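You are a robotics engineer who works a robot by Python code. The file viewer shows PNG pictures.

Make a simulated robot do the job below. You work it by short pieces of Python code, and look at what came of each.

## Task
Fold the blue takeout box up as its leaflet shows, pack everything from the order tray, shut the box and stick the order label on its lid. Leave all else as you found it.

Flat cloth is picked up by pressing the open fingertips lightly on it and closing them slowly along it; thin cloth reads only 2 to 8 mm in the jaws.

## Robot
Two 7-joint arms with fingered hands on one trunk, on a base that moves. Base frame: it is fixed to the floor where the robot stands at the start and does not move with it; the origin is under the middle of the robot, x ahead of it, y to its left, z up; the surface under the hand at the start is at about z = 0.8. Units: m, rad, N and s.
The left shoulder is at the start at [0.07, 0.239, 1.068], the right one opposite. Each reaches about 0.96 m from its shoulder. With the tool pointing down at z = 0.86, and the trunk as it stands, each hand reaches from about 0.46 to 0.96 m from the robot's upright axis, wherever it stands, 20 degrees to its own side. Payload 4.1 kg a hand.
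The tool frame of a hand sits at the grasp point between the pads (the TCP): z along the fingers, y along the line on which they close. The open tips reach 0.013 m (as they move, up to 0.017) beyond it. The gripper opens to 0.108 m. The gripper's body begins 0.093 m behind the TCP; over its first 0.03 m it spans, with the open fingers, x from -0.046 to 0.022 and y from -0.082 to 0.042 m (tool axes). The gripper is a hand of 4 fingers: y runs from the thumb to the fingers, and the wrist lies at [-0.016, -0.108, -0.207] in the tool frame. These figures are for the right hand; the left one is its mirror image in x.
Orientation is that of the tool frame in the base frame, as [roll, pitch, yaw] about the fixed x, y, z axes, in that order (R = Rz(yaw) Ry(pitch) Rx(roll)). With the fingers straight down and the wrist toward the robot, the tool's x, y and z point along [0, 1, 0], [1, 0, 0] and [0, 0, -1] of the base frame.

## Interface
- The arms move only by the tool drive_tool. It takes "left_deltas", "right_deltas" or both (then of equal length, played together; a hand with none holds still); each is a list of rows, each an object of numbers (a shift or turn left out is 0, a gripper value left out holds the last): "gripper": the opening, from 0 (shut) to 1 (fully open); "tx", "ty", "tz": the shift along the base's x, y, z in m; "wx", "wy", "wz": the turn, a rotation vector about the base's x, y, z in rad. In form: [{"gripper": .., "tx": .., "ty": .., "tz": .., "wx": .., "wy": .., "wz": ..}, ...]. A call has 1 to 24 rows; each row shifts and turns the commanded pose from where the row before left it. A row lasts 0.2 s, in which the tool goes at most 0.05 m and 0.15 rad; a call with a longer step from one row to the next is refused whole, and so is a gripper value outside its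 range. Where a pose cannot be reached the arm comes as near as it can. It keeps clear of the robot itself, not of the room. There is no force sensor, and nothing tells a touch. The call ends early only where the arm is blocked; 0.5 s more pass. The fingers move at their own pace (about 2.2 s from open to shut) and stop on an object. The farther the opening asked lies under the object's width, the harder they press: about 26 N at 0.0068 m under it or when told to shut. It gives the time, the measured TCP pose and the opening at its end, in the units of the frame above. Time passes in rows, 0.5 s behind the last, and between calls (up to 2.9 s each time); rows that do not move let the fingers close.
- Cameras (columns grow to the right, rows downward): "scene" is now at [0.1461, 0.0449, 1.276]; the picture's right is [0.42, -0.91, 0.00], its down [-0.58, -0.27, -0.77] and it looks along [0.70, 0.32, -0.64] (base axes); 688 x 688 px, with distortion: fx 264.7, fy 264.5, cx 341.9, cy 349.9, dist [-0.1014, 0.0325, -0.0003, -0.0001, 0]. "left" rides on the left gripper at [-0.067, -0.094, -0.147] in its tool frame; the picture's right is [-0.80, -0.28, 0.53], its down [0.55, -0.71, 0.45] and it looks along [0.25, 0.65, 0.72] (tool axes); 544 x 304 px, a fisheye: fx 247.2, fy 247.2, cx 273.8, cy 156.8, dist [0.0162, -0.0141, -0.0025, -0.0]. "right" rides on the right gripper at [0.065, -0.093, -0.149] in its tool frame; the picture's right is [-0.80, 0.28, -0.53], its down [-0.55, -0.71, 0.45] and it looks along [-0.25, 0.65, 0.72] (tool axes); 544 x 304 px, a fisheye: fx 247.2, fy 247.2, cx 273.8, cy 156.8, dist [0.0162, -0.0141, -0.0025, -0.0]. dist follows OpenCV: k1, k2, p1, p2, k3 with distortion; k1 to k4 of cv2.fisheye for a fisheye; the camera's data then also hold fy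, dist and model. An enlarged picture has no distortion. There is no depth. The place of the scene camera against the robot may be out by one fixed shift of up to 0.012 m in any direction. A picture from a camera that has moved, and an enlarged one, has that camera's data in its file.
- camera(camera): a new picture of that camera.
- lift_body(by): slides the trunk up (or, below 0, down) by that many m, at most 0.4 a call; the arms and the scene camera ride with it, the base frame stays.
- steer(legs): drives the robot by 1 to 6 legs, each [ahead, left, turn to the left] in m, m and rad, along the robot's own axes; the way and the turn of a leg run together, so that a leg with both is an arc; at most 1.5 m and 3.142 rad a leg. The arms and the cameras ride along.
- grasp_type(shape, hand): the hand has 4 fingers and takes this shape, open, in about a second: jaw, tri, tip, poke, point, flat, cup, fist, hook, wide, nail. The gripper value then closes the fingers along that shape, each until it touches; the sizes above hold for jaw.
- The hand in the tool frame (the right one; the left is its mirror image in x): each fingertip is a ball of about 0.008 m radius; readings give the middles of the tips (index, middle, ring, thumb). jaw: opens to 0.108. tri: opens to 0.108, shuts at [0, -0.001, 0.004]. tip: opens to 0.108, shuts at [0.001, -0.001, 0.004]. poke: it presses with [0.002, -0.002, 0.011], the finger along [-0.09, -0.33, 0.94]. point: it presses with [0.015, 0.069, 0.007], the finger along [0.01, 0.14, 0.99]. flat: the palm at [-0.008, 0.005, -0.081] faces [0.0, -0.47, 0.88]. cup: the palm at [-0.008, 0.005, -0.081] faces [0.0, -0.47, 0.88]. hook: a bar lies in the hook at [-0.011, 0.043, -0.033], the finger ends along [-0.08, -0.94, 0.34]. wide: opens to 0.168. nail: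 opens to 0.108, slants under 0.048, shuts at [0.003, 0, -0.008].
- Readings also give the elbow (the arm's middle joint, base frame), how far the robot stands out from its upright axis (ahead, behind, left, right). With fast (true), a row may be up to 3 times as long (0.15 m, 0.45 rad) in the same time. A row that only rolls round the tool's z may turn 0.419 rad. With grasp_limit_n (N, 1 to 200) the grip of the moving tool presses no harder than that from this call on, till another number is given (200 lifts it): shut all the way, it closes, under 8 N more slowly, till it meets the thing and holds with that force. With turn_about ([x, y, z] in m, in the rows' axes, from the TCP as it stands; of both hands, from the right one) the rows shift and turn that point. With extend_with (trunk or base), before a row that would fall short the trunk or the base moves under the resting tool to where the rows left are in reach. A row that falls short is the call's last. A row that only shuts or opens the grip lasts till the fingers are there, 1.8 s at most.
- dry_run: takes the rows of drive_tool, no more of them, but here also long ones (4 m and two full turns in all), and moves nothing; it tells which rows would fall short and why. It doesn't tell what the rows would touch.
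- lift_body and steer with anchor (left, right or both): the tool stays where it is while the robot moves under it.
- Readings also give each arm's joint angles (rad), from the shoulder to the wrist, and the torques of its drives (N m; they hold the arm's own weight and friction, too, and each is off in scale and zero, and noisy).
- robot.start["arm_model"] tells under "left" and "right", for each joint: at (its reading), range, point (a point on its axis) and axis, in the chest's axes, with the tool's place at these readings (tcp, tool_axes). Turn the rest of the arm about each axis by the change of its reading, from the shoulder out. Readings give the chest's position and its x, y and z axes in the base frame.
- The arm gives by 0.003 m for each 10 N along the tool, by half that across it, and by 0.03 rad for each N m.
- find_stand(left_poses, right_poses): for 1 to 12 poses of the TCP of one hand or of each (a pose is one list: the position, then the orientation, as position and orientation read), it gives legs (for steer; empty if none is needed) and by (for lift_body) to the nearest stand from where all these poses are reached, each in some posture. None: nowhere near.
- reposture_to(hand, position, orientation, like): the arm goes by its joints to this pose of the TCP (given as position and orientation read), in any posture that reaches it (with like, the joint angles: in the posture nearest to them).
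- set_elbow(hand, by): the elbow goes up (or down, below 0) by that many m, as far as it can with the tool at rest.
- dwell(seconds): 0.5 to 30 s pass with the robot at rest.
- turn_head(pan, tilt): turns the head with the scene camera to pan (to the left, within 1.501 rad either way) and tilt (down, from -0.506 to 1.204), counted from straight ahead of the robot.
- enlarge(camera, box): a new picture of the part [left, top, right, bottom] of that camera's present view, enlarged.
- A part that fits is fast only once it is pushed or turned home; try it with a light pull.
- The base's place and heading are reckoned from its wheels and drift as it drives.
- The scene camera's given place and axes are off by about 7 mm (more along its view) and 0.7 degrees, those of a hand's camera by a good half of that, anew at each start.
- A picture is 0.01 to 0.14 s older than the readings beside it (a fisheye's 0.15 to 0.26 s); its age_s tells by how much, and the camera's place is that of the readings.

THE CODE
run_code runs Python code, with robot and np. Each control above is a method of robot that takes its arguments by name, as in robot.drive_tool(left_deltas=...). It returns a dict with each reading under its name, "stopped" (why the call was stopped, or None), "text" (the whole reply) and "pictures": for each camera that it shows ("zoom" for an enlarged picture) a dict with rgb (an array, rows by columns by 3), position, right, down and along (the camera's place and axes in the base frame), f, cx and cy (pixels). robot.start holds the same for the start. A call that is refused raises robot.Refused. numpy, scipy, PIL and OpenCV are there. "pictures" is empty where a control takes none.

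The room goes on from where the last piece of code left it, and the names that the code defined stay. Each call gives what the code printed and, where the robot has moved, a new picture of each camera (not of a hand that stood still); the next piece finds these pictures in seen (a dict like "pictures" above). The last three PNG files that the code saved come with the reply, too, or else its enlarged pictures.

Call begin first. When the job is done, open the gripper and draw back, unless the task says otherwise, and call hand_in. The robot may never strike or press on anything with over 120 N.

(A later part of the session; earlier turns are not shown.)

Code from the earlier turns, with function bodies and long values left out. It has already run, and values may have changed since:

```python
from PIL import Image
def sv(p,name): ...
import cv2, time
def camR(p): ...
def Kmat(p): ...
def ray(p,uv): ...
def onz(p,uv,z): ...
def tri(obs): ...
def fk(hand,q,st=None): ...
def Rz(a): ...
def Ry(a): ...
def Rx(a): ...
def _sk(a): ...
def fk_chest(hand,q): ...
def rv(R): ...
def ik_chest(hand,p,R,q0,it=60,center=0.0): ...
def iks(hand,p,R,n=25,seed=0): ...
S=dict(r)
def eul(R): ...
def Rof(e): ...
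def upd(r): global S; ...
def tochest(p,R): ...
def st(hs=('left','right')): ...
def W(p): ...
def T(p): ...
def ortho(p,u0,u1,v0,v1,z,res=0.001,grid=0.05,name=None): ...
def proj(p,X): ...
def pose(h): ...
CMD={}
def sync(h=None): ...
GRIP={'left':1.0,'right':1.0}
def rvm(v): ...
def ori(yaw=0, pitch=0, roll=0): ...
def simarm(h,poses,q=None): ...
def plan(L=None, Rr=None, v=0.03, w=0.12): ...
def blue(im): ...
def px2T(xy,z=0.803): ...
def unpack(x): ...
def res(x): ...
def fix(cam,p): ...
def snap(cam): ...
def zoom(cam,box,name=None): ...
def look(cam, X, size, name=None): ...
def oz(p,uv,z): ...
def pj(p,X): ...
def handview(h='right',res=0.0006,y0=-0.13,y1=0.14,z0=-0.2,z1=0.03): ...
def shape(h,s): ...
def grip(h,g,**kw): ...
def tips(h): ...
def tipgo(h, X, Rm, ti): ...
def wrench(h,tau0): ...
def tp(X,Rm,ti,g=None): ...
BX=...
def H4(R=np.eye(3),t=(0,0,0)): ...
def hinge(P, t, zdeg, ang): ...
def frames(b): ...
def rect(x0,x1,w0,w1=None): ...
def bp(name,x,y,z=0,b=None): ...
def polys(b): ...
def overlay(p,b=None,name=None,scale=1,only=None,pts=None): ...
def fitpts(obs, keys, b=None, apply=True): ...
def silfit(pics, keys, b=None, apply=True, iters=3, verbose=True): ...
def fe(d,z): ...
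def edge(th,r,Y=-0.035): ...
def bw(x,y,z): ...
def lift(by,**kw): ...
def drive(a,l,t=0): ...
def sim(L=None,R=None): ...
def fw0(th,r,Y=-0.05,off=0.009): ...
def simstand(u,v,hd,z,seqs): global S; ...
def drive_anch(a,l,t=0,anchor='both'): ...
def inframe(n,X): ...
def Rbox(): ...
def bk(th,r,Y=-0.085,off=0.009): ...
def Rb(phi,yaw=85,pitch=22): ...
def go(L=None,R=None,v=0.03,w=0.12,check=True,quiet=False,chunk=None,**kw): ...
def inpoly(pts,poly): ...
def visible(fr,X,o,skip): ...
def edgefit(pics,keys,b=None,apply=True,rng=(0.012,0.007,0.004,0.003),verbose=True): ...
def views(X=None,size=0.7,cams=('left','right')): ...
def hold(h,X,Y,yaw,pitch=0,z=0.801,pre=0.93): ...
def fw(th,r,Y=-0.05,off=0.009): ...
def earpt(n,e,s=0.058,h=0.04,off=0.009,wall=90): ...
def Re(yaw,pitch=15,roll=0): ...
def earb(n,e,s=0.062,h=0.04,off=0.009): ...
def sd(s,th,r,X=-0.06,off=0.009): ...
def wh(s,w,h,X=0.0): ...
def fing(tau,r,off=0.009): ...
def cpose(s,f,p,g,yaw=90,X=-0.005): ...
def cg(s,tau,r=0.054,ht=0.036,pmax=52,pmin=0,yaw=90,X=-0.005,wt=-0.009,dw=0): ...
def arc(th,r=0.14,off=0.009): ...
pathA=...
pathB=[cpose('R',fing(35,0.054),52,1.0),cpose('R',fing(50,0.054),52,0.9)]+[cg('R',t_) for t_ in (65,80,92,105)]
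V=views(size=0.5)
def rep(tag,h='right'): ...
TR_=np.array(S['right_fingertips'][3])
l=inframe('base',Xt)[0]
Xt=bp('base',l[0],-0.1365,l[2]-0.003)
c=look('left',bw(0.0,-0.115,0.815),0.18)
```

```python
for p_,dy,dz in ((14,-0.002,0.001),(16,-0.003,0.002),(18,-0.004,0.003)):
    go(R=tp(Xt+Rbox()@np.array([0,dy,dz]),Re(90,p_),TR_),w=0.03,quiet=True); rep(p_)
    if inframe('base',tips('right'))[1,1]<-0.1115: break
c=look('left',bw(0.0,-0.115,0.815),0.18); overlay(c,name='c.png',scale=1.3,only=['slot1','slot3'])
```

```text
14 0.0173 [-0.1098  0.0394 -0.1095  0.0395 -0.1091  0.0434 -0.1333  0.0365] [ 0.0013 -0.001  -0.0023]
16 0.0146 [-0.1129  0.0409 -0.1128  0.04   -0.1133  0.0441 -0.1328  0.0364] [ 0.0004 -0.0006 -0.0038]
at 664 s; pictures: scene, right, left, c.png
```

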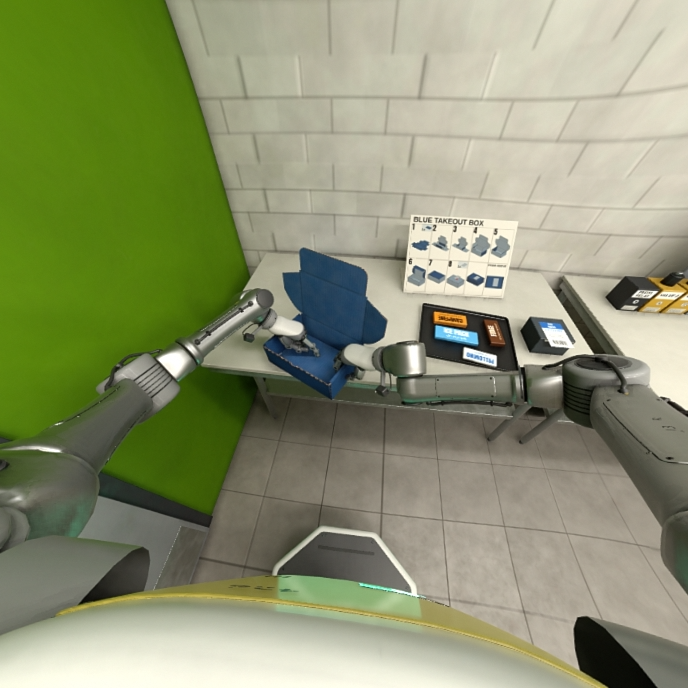

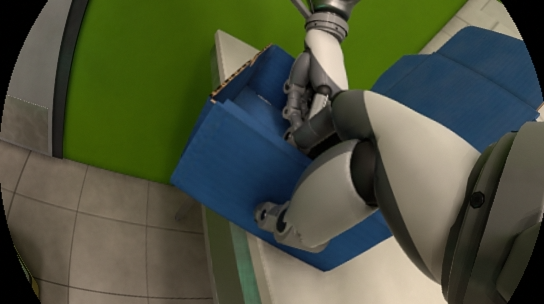

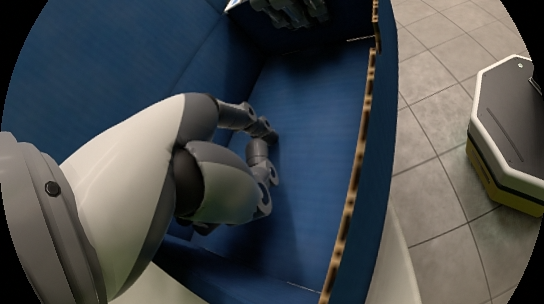

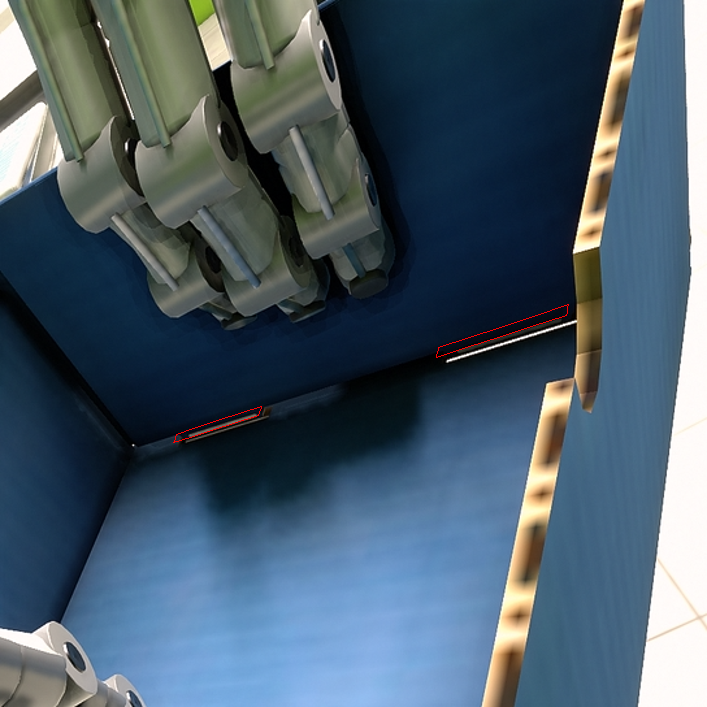

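```python
Xc=tips('right')[[1,3]].mean(0); pL,RL=pose('right'); TC=RL.T@(Xc-pL); print(inframe('base',Xc),TC)
for p_ in (12,8,4,0):
    go(R=tp(Xc+[0,0,-0.001*(16-p_)/5],Re(90,p_),TC),w=0.03,quiet=True); rep(p_)
grip('right',0.2); upd(robot.dwell(seconds=0.6)); rep('open.2')
grip('right',0.35); upd(robot.dwell(seconds=0.6)); rep('open.35')
go(R=(CMD['right'][0]+[0,0,0.10],None),v=0.02,quiet=True)
c=look('left',bw(0.0,-0.12,0.805),0.15,'a.png')
c=look('right',bw(0.0,0.12,0.805),0.2,'b.png')
BX.update(SR=90,TR=90,IR=90)
V=views(size=0.55); edgefit(V,['u','v','yaw','SR','SL','F','B','DR','DL','LID','TK'],rng=(0.008,0.005,0.003)); sv(V[0],'c.png')
```

```text
[[-0.0118 -0.1228  0.0382]] [-0.0039  0.0009  0.0014]
12 0.0106 [-0.1129  0.039  -0.1128  0.0384 -0.1127  0.0432 -0.1328  0.0368] [0.     0.0001 0.0005]
8 0.0099 [-0.1124  0.0387 -0.1117  0.0386 -0.1116  0.0438 -0.1326  0.0377] [0.001  0.0009 0.0021]
4 0.0103 [-0.1131  0.0351 -0.1141  0.0369 -0.1126  0.0409 -0.1341  0.0366] [ 0.0006 -0.0005  0.0009]
0 0.0099 [-0.1116  0.0342 -0.112   0.0354 -0.1106  0.0387 -0.132   0.0354] [0.0012 0.0026 0.0008]
open.2 0.0232 [-0.1046  0.0327 -0.1037  0.0333 -0.1037  0.0363 -0.1419  0.0333] [0.0024 0.0005 0.    ]
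open.35 0.0379 [-0.096   0.0326 -0.0948  0.032  -0.0954  0.0362 -0.1494  0.0338] [0.0025 0.0006 0.    ]
{'u': 0.4295, 'v': 0.6653, 'yaw': -27.0, 'SR': 96.1, 'SL': 85.9, 'F': 85.9, 'B': 86.1, 'DR': 10.8, 'DL': 0.4, 'LID': -0.1, 'TK': 3.3} n 580 inl 386
at 674 s; pictures: scene, right, left, a.png, b.png, c.png
```

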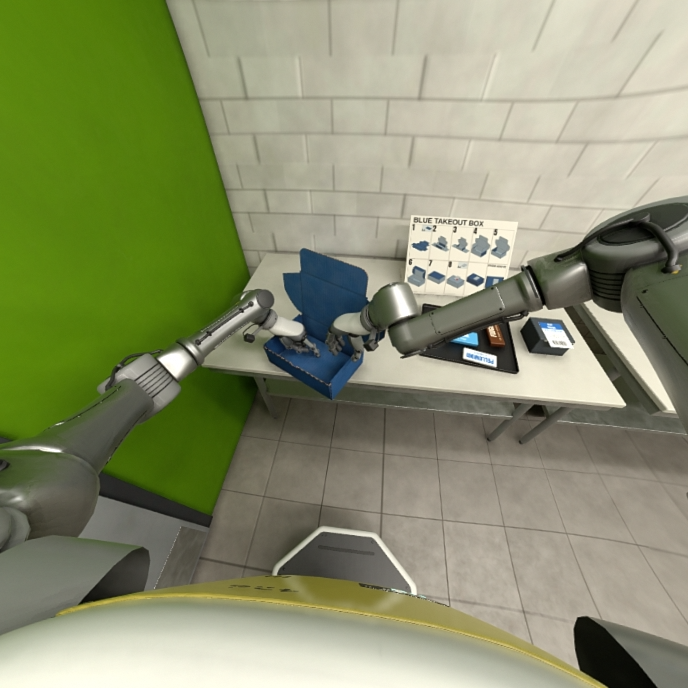

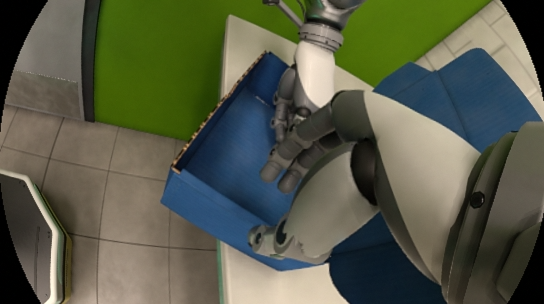

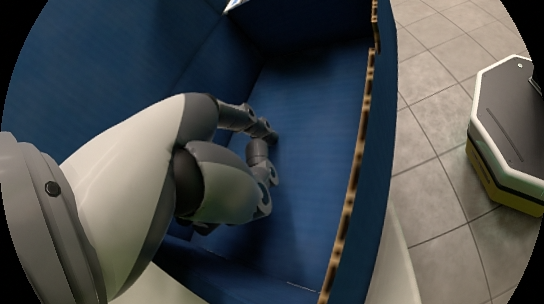

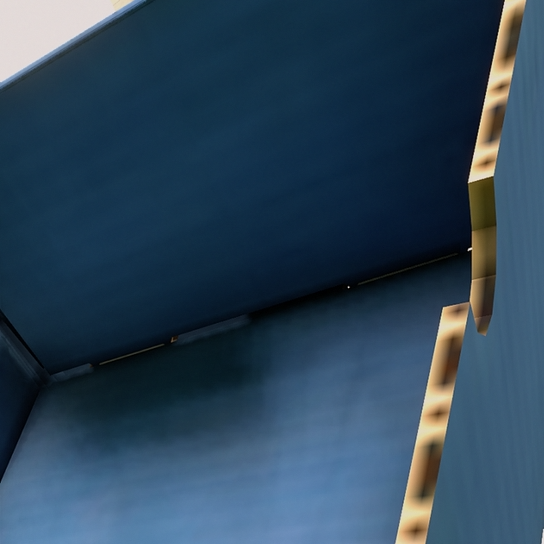

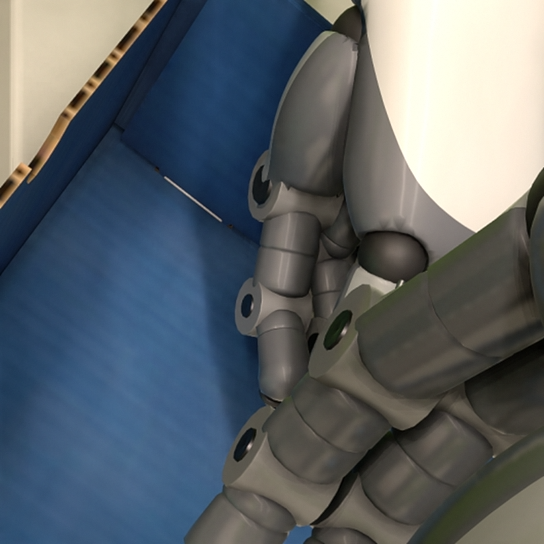

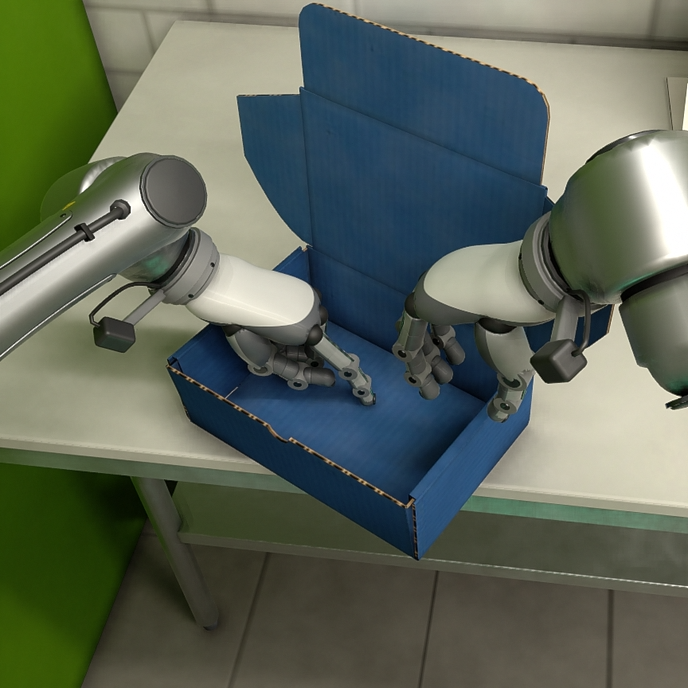

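```python
go(R=((0.38,0.30,1.0),ori(30,5,0)),quiet=True); upd(robot.set_elbow(hand='right',by=-0.2))
go(L=[(CMD['left'][0]+[0,0,0.12],None)],quiet=True)
Rl=Re(0,8)
go(L=[(bw(-0.087,0.0,0.96),Rl)],quiet=True); shape('left','jaw'); grip('left',0.45)
BX.update(SR=90,SL=90)
V=views(size=0.6); edgefit(V,['u','v','yaw','F','B'],rng=(0.008,0.005,0.003)); overlay(V[0],name='b.png')
Rl=Re(0,8)
go(L=[(bw(-0.087,0.0,0.85),Rl)])
grip('left',0.0,grasp_limit_n=20); upd(robot.dwell(seconds=0.5))
go(L=(bw(-0.087,0.0,0.865),Rl),v=0.01,quiet=True)
go(L=[([0.39,0.66,0.865],ori(-15,8,0)),([0.445,0.60,0.865],ori(3,8,0))],v=0.012,w=0.035)
V=views([0.53,0.6,0.9],size=0.7)
silfit(V[:1],['u','v','yaw'],b=dict(BX,u=0.53,v=0.60,yaw=0,z=0.808,ry=5))
edgefit(V,['u','v','yaw','z','ry','rx']); overlay(V[0],name='c.png')
```

```text
{'u': 0.4293, 'v': 0.6657, 'yaw': -26.9, 'F': 85.9, 'B': 84.8} n 750 inl 427
left at [0.352  0.7044 0.8479] err mm [ 0.3 -0.7 -2.1] deg [-0.1  0.2  0. ] gap 0.0489 elb [-0.05  0.95  0.99]
left at [0.4466 0.5992 0.8624] err mm [ 1.6 -0.8 -2.6] deg [-0.1  0.2 -0.1] gap 0.0002 elb [0.03 0.79 0.97]
{'u': 0.5238, 'v': 0.6124, 'yaw': 9.03}
{'u': 0.5266, 'v': 0.6134, 'yaw': 9.3, 'z': 0.8063, 'ry': 5.0, 'rx': -0.0} n 511 inl 374
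at 696 s; pictures: scene, right, left, b.png, c.png
```

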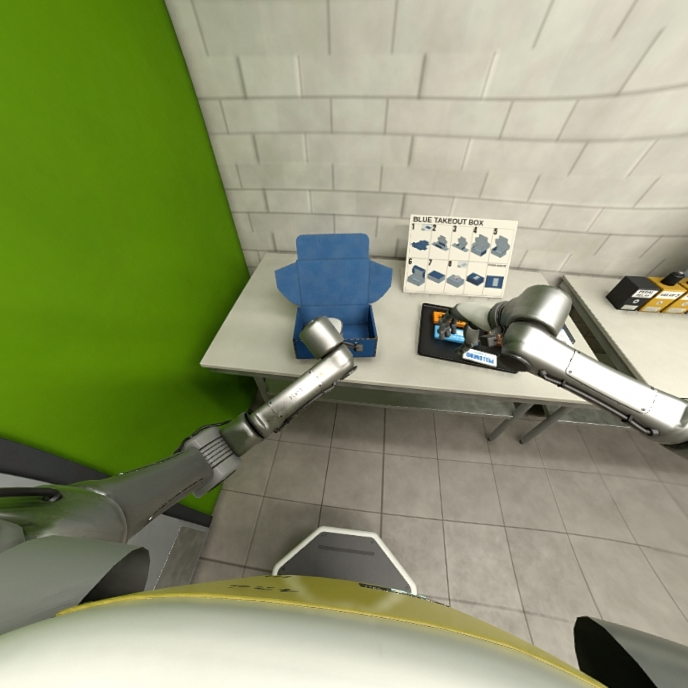

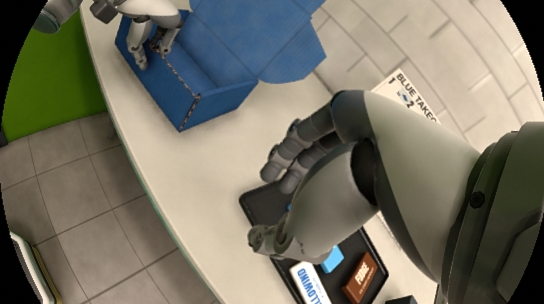

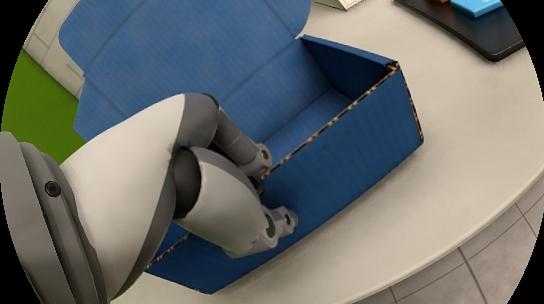

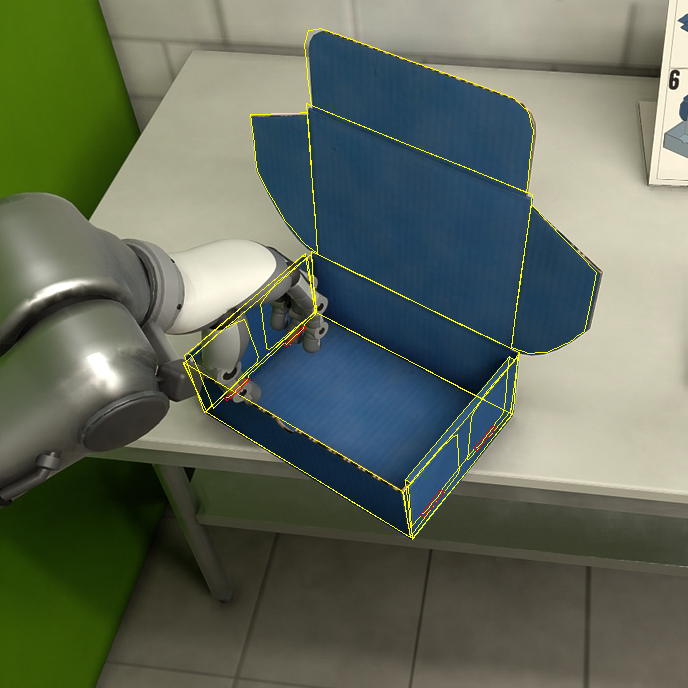

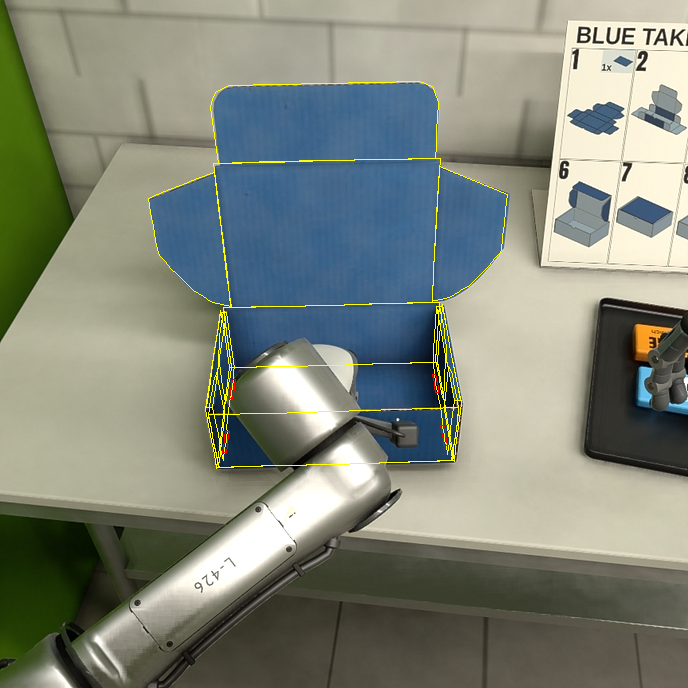

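```python
st(); print(CMD['left'][0],pose('left')[0])
go(L=[([0.445,0.603,0.865],ori(-3,8,0))],v=0.012,w=0.03,quiet=True)
go(L=([0.445,0.603,0.852],None),v=0.007,quiet=True)
grip('left',0.4,grasp_limit_n=200)
go(L=[(CMD['left'][0]+[0,0,0.10],None),([0.40,0.80,1.0],ori(-15,8,0))],quiet=True)
BX.update(z=0.801,ry=0,rx=0)
V=views([0.53,0.6,0.9],size=0.6)
silfit(V[:1],['u','v','yaw'],b=dict(BX,yaw=1))
edgefit(V,['u','v','yaw','F','B','LID','TK','DL','DR']); sv(V[0],'a.png')
```

```text
left p [0.3288 0.6711 0.8624] e [3.006 0.002 1.807] gap 0.0002 elb [-0.11  0.78  0.97] q [ 0.47  0.21 -0.66  1.6  -0.13 -1.28  0.87]
right p [0.3195 0.3621 0.9989] e [ 3.056 -0.001  2.278] gap 0.0379 elb [ 0.05 -0.02  1.14] q [ 0.59  1.02 -0.75  2.17  0.73 -1.09  0.65]
out [0.724, 0.289, 0.358, 0.613] chest [-0.3157, 0.4504, 1.2967] base [-0.3233, 0.451, 0.204]
[0.445 0.6   0.865] [0.4466 0.5992 0.8624]
{'u': 0.5278, 'v': 0.6046, 'yaw': 1.45}
{'u': 0.529, 'v': 0.6045, 'yaw': 1.5, 'F': 85.1, 'B': 85.4, 'LID': 0.6, 'TK': 2.6, 'DL': 0.0, 'DR': 6.9} n 642 inl 460
at 703 s; pictures: scene, left, a.png
```

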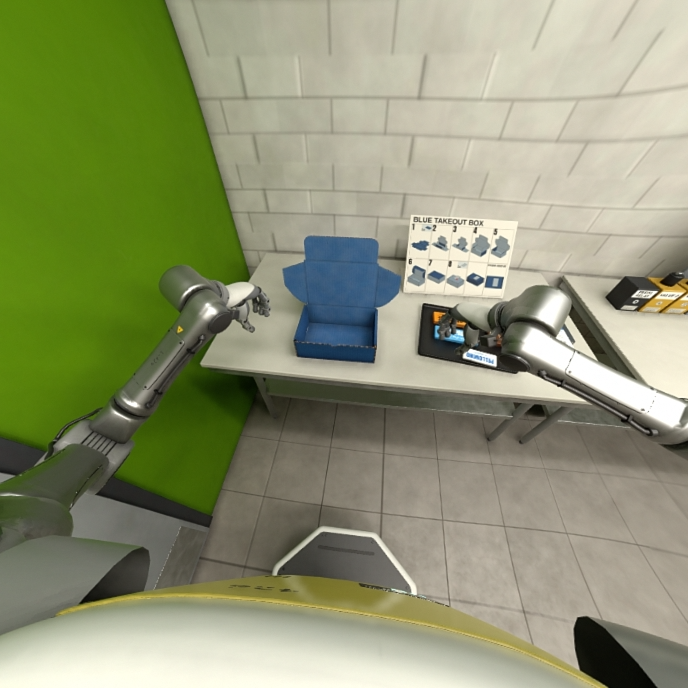

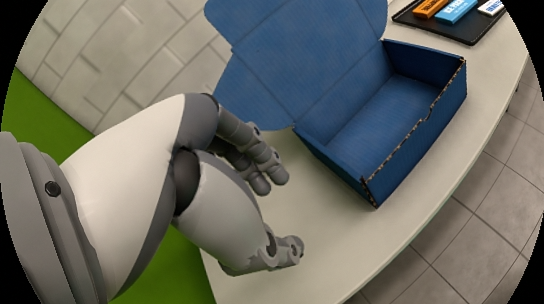

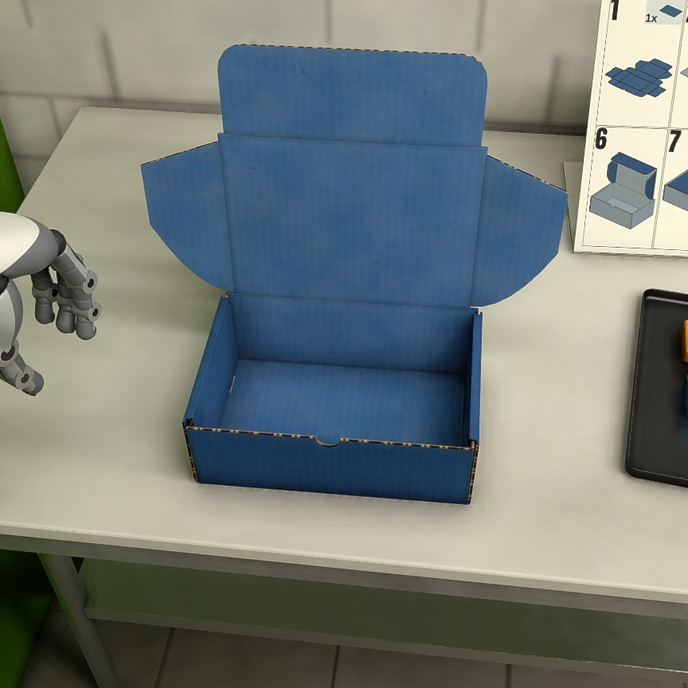

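```python
go(L=((0.33,0.88,1.02),ori(0,8,0)),R=((0.36,0.10,1.05),ori(0,5,0),1.0),quiet=True)
drive(0.10,-0.07,-0.02)
upd(robot.set_elbow(hand='right',by=-0.2))
go(R=((0.52,0.0,1.02),ori(0,0,0)))
upd(robot.turn_head(pan=-0.15,tilt=0.85))
sc_=look('scene',[0.62,0.16,0.81],0.42,'a.png'); rc_=look('right',[0.62,0.16,0.81],0.42,'b.png')
ortho(sc_,0.44,0.80,-0.04,0.36,0.825,res=0.0005,grid=0.02,name='o1.png'); st()
```

```text
base [-0.1341  0.4347] -0.0002807900797710233
right at [0.5222 0.0012 1.0212] err mm [2.2 1.2 1.2] deg [-0.1 -0.1  0.2] gap 0.1042 elb [ 0.13 -0.03  1.04]
left p [0.28   0.8647 1.0199] e [3.004 0.006 1.731] gap 0.0424 elb [-0.14  0.92  1.03] q [ 0.18  0.76 -0.11  2.27  0.51 -1.47  0.56]
right p [0.5132 0.0971 1.0211] e [-3.141  0.002  1.757] gap 0.1042 elb [ 0.13 -0.    1.04] q [ 0.44  0.65  0.02  1.84  0.58 -1.58  0.26]
out [0.74, 0.289, 0.581, 0.535] chest [-0.2088, 0.4001, 1.2975] base [-0.212, 0.4027, 0.185]
at 713 s; pictures: scene, right, left, a.png, b.png, o1.png
```

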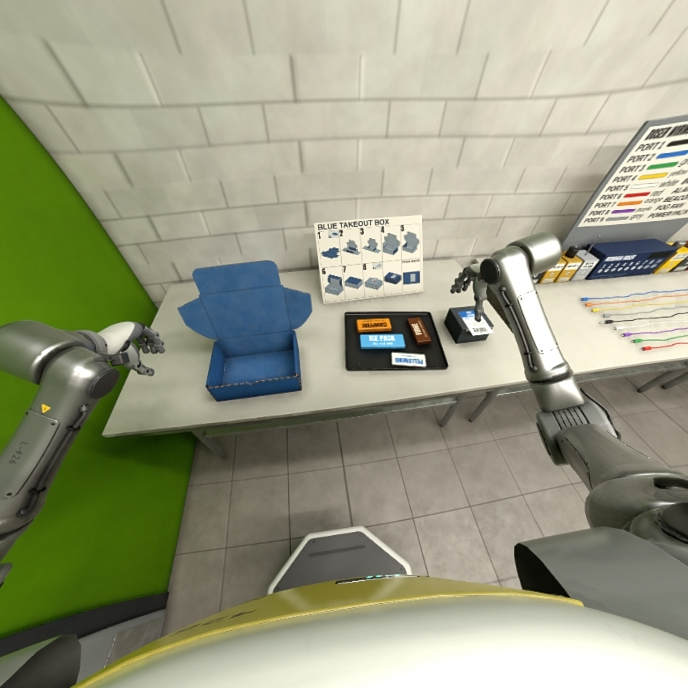

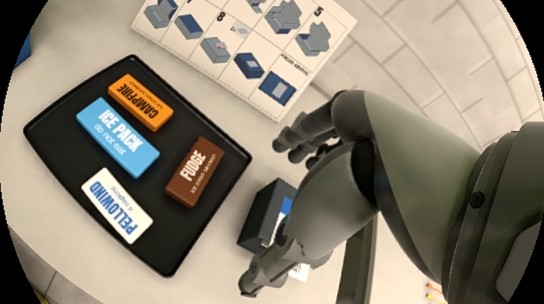

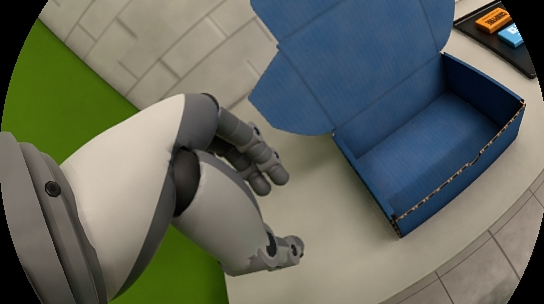

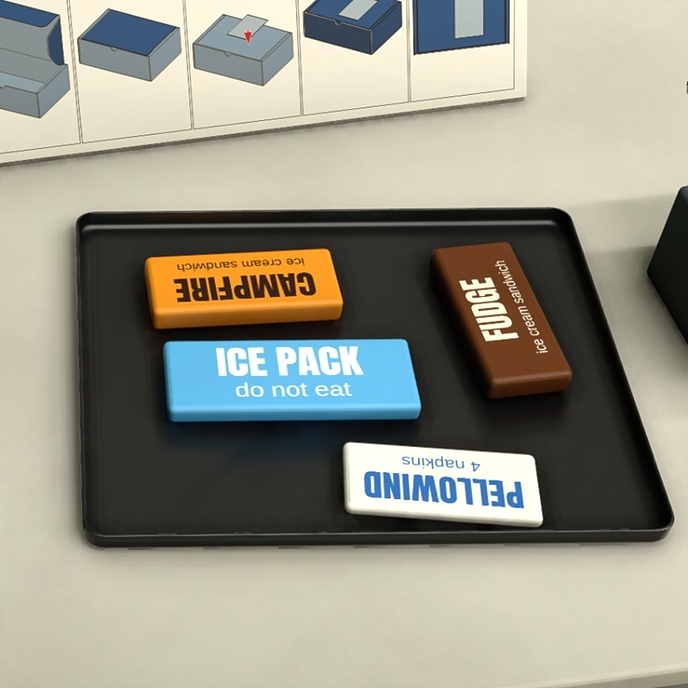

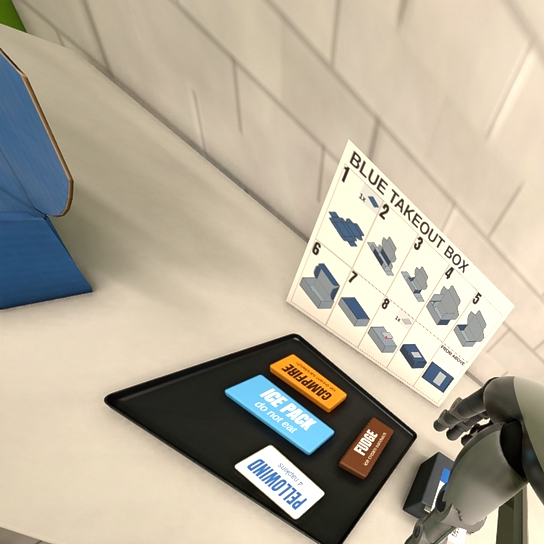

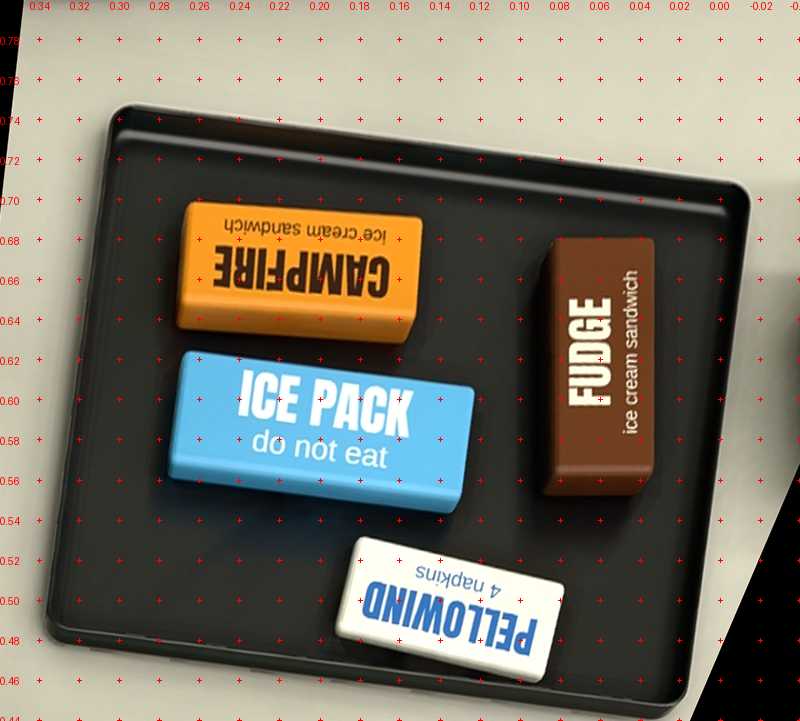

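```python
rc_=zoom('right',[50,60,240,255])
def orth(p,c,hs,z,res=0.0005): return np.array(ortho(p,c[0]-hs,c[0]+hs,c[1]-hs,c[1]+hs,z,res=res,grid=0))
def sweep(pa,pb,c,hs=0.02,zs=np.arange(0.803,0.845,0.001),z0=0.825):
    o=T(pa['position']); best=[]
    for z in zs:
        cc=o+(np.array([c[0],c[1],z0])-o)*(z-o[2])/(z0-o[2])
        A=cv2.cvtColor(orth(pa,cc,hs,z),cv2.COLOR_RGB2GRAY).astype(np.float32); B=cv2.cvtColor(orth(pb,cc,hs+0.002,z),cv2.COLOR_RGB2GRAY).astype(np.float32)
        m=cv2.matchTemplate(cv2.GaussianBlur(B,(0,0),1.5),cv2.GaussianBlur(A,(0,0),1.5),cv2.TM_CCOEFF_NORMED); best.append(m[2:-2,2:-2].max())
    best=np.array(best); g=best>best.max()-0.01
    return zs[g].mean(),best.max()
for n,c in dict(camp=(0.668,0.208),ice=(0.589,0.2),fudge=(0.625,0.058),nap=(0.495,0.135)).items(): print(n,sweep(sc_,rc_,c))
ortho(rc_,0.44,0.80,-0.04,0.36,0.825,res=0.0005,grid=0.02,name='o1.png')
```

```text
camp (np.float64(0.8190000000000001), np.float32(0.9097029))
ice (np.float64(0.8150000000000001), np.float32(0.97942823))
fudge (np.float64(0.8170000000000001), np.float32(0.99334013))
nap (np.float64(0.8095000000000001), np.float32(0.96369916))
at 713 s; pictures: o1.png
```

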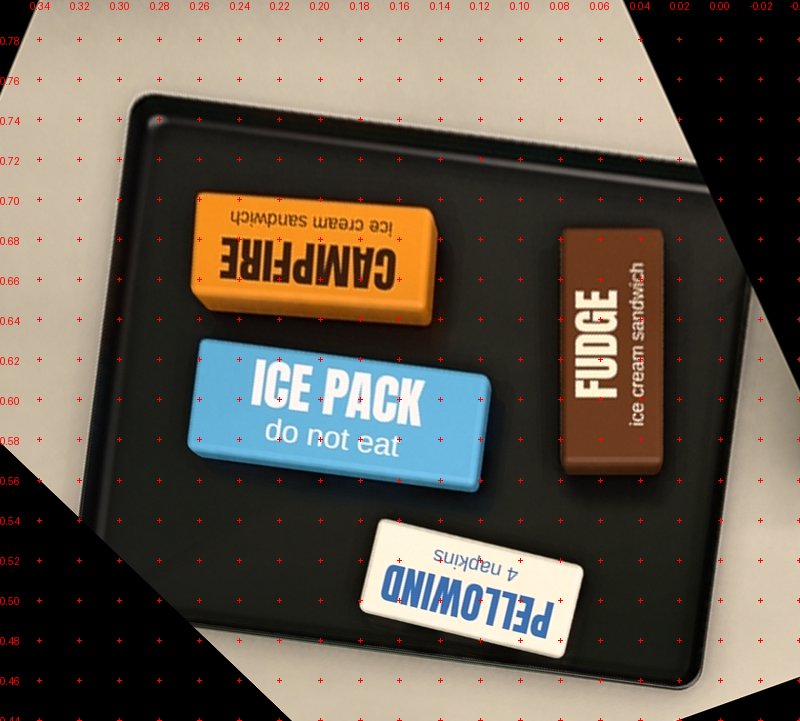

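```python
go(R=((0.60,0.09,0.93),ori(-10,-10,0)),quiet=True); upd(robot.dwell(seconds=0.5))
r2=snap('right')
go(R=((0.52,0.06,0.93),ori(10,10,0)),quiet=True); upd(robot.dwell(seconds=0.5))
r3=snap('right')
go(R=((0.60,-0.02,0.95),ori(30,0,0)),quiet=True); upd(robot.dwell(seconds=0.5))
r4=snap('right')
for n,c in dict(camp=(0.674,0.205),ice=(0.594,0.192),fudge=(0.63,0.054),nap=(0.504,0.127)).items(): print(n,[np.round(sweep(rc_,p,c,hs=0.016),4) for p in (r2,r3,r4)],np.round(sweep(r2,r4,c,hs=0.016),4))
Image.fromarray(np.vstack([r2['rgb'],r3['rgb'],r4['rgb']])).save('m.png')
ortho(r4,0.44,0.80,-0.04,0.36,0.82,res=0.0005,grid=0.02,name='o1.png')
```

```text
camp [array([0.8225, 0.9737]), array([0.8205, 0.9363]), array([0.821 , 0.9329])] [0.821  0.9658]
ice [array([0.818 , 0.9856]), array([0.815 , 0.9672]), array([0.817 , 0.9413])] [0.8155 0.961 ]
fudge [array([0.8215, 0.9239]), array([0.819 , 0.9138]), array([0.822 , 0.9409])] [0.8195 0.9764]
nap [array([0.8115, 0.9744]), array([0.81  , 0.9878]), array([0.8115, 0.967 ])] [0.8105 0.5491]
at 719 s; pictures: scene, right, m.png, o1.png
```

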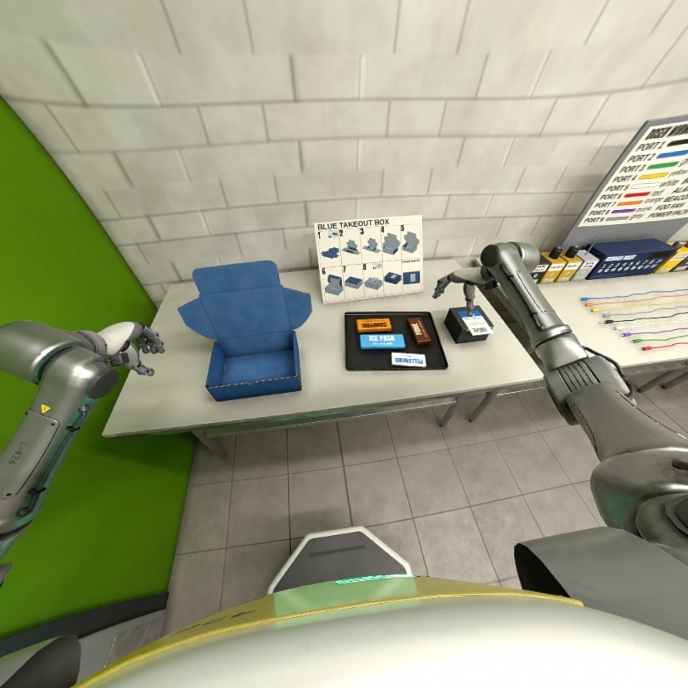

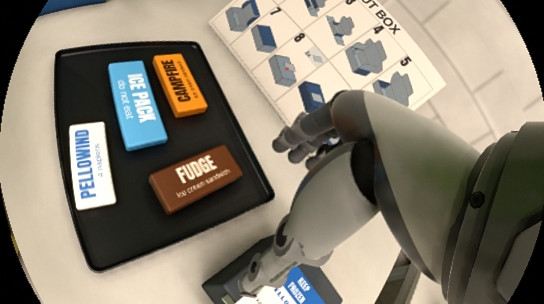

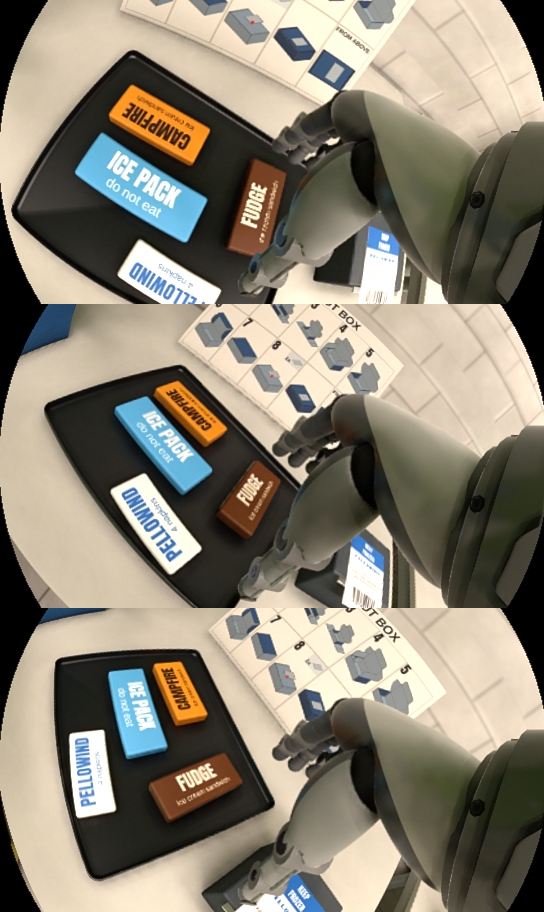

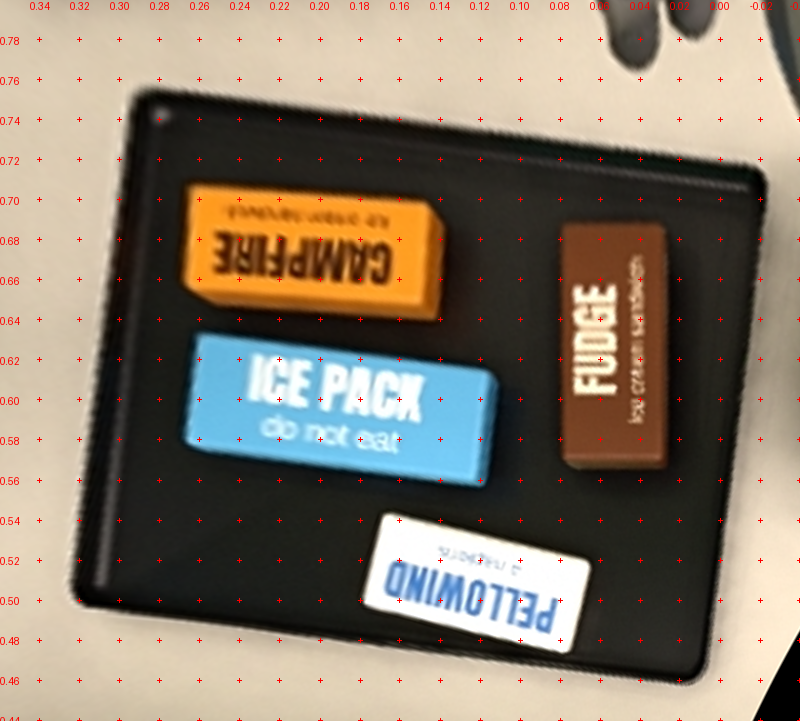

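```python
st()
V=views()
print(BX)
r=edgefit(V,['u','v','yaw','F','B'])
print(r)
p=snap('scene'); sv(p,'scene.png')
p=snap('right'); sv(p,'right.png')
import inspect
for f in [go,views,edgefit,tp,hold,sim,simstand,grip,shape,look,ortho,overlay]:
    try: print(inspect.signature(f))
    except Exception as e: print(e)
```

```text
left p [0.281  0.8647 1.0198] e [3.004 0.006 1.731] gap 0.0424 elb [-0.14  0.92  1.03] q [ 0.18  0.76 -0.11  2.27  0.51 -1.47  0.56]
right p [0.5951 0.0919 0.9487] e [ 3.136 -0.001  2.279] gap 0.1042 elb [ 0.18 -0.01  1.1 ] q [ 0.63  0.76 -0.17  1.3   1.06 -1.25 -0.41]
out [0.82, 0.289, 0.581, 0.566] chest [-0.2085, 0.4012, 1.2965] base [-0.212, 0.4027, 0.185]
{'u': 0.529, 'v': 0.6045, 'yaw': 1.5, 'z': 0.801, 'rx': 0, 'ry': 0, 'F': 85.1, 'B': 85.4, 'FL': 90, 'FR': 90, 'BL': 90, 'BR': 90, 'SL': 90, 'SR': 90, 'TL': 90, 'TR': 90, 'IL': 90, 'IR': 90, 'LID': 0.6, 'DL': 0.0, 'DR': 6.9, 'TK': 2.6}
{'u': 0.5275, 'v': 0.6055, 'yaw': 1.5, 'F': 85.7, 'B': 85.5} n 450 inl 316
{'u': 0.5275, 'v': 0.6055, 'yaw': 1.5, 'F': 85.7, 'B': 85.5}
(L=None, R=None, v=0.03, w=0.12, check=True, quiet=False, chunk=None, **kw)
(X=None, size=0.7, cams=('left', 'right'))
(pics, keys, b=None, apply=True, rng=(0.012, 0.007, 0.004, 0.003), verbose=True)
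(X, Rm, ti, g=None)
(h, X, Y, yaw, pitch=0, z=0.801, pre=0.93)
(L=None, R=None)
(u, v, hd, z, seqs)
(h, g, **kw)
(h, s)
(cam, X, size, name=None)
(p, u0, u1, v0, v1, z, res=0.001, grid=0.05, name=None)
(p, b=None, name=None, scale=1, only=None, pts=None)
at 719 s; pictures: scene.png, right.png
```

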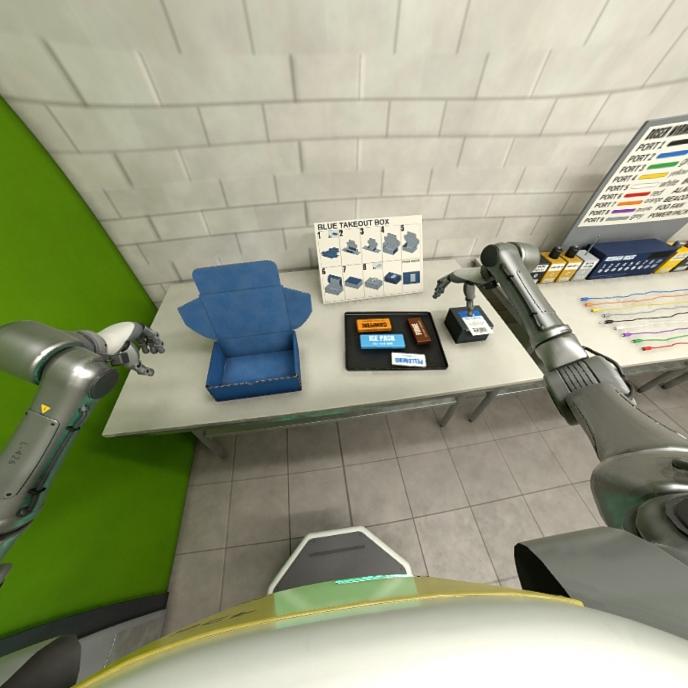

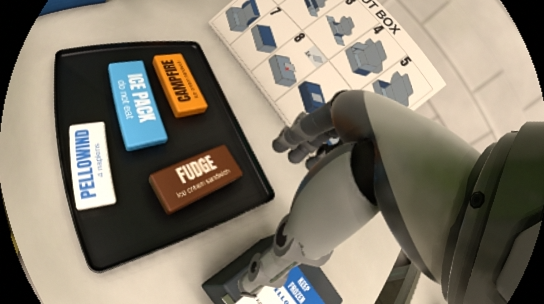

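```python
z=zoom('scene',[310,210,430,310],'leaf.png')
z=zoom('scene',[170,250,330,410],'box.png')
z=zoom('scene',[330,290,510,390],'tray.png')
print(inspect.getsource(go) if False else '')
```

```text
at 719 s; pictures: leaf.png, box.png, tray.png
```

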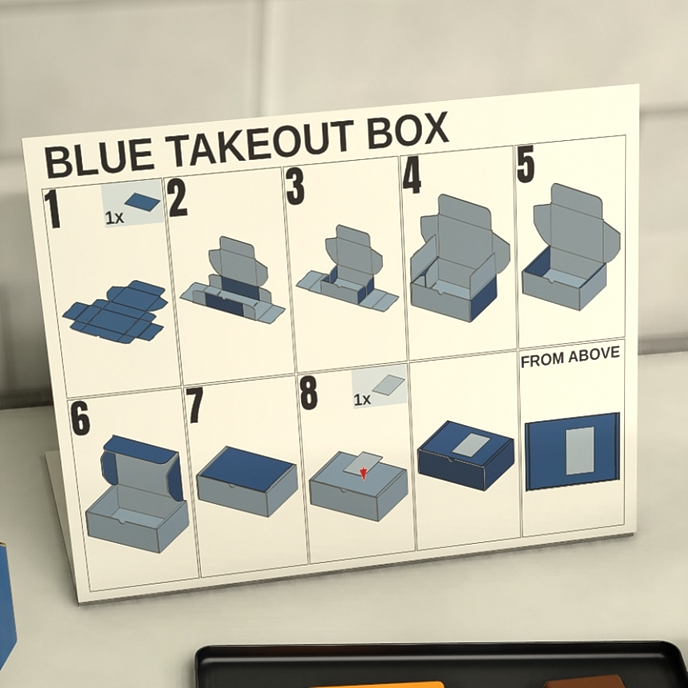

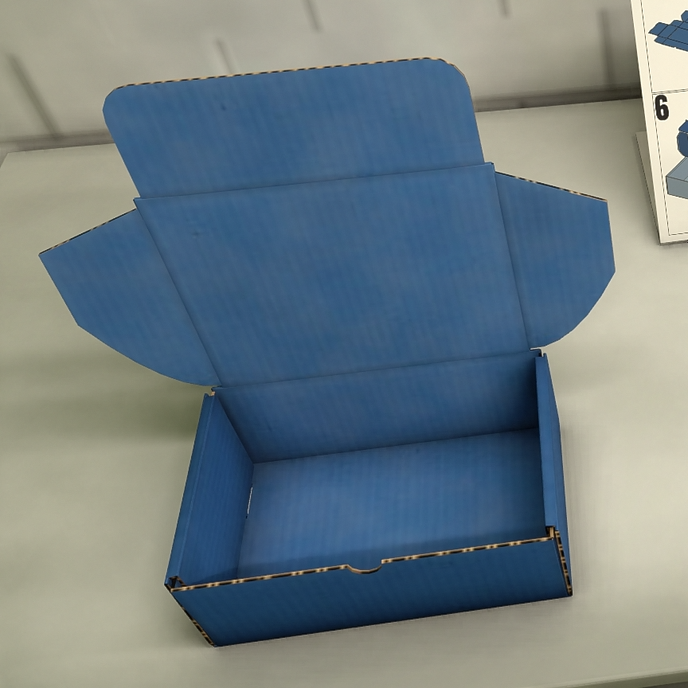

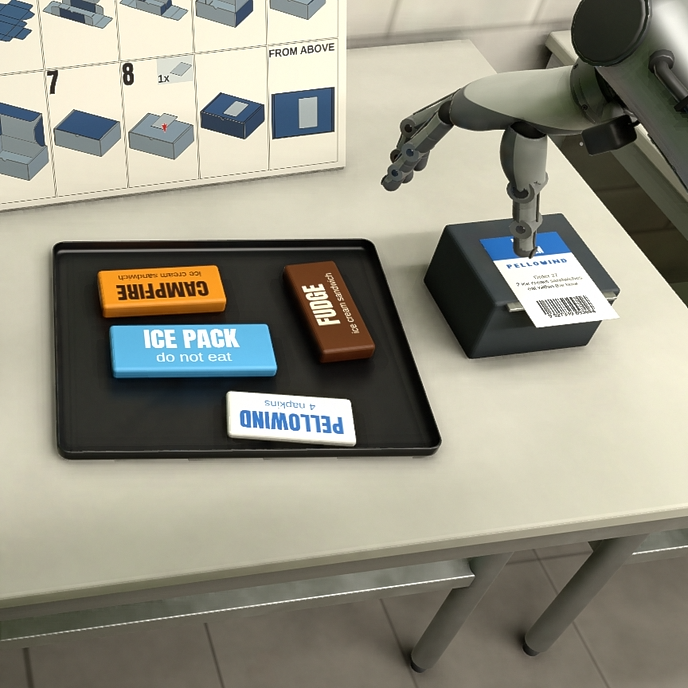

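```python
Rg=ori(90,0,0)
pk=np.array([0.617,0.054,0.818])
pl=bw(-0.008,0.042,0.02)
print(pl)
seq=[(np.array([0.617,0.054,0.90]),Rg),(pk,Rg),(np.array([0.60,0.054,0.96]),Rg),(np.array([0.49,0.35,0.96]),Rg),(np.array([pl[0]-0.01,pl[1],0.96]),Re(90,0)),(pl,Re(90,0))]
print(sim(R=seq))
go(R=[(np.array([0.617,0.054,0.89]),Rg,0.62)])
st()
p=snap('right'); sv(p,'right.png')
o=ortho(p,0.52,0.74,-0.04,0.16,0.821,res=0.0004,grid=0.02,name='o1.png')
```

```text
[0.5184 0.6473 0.02  ]
right [ 0.5223 -0.1576 -1.8326  0.3329  1.5021 -0.0204 -0.928 ] {'err': 0.646, 'maxv': 0.588, 'minz': 0.701, 'mg': 0.03, 'dq': 1.318}
None
Traceback (most recent call last):
  File "code104", line 7, in <module>
    go(R=[(np.array([0.617,0.054,0.89]),Rg,0.62)])
    ~~^^^^^^^^^^^^^^^^^^^^^^^^^^^^^^^^^^^^^^^^^^^^
  File "code61", line 11, in go
    raise Exception('check failed %s %s q=%s'%(k,wr,q.round(2)))
Exception: check failed right {'err': 0.027, 'maxv': 0.11, 'minz': 1.064, 'mg': 0.03, 'dq': 0.344} q=[ 1.24  0.5  -0.6   0.06  1.57 -1.54 -1.9 ]
at 719 s; pictures: none, as the robot has not moved
```

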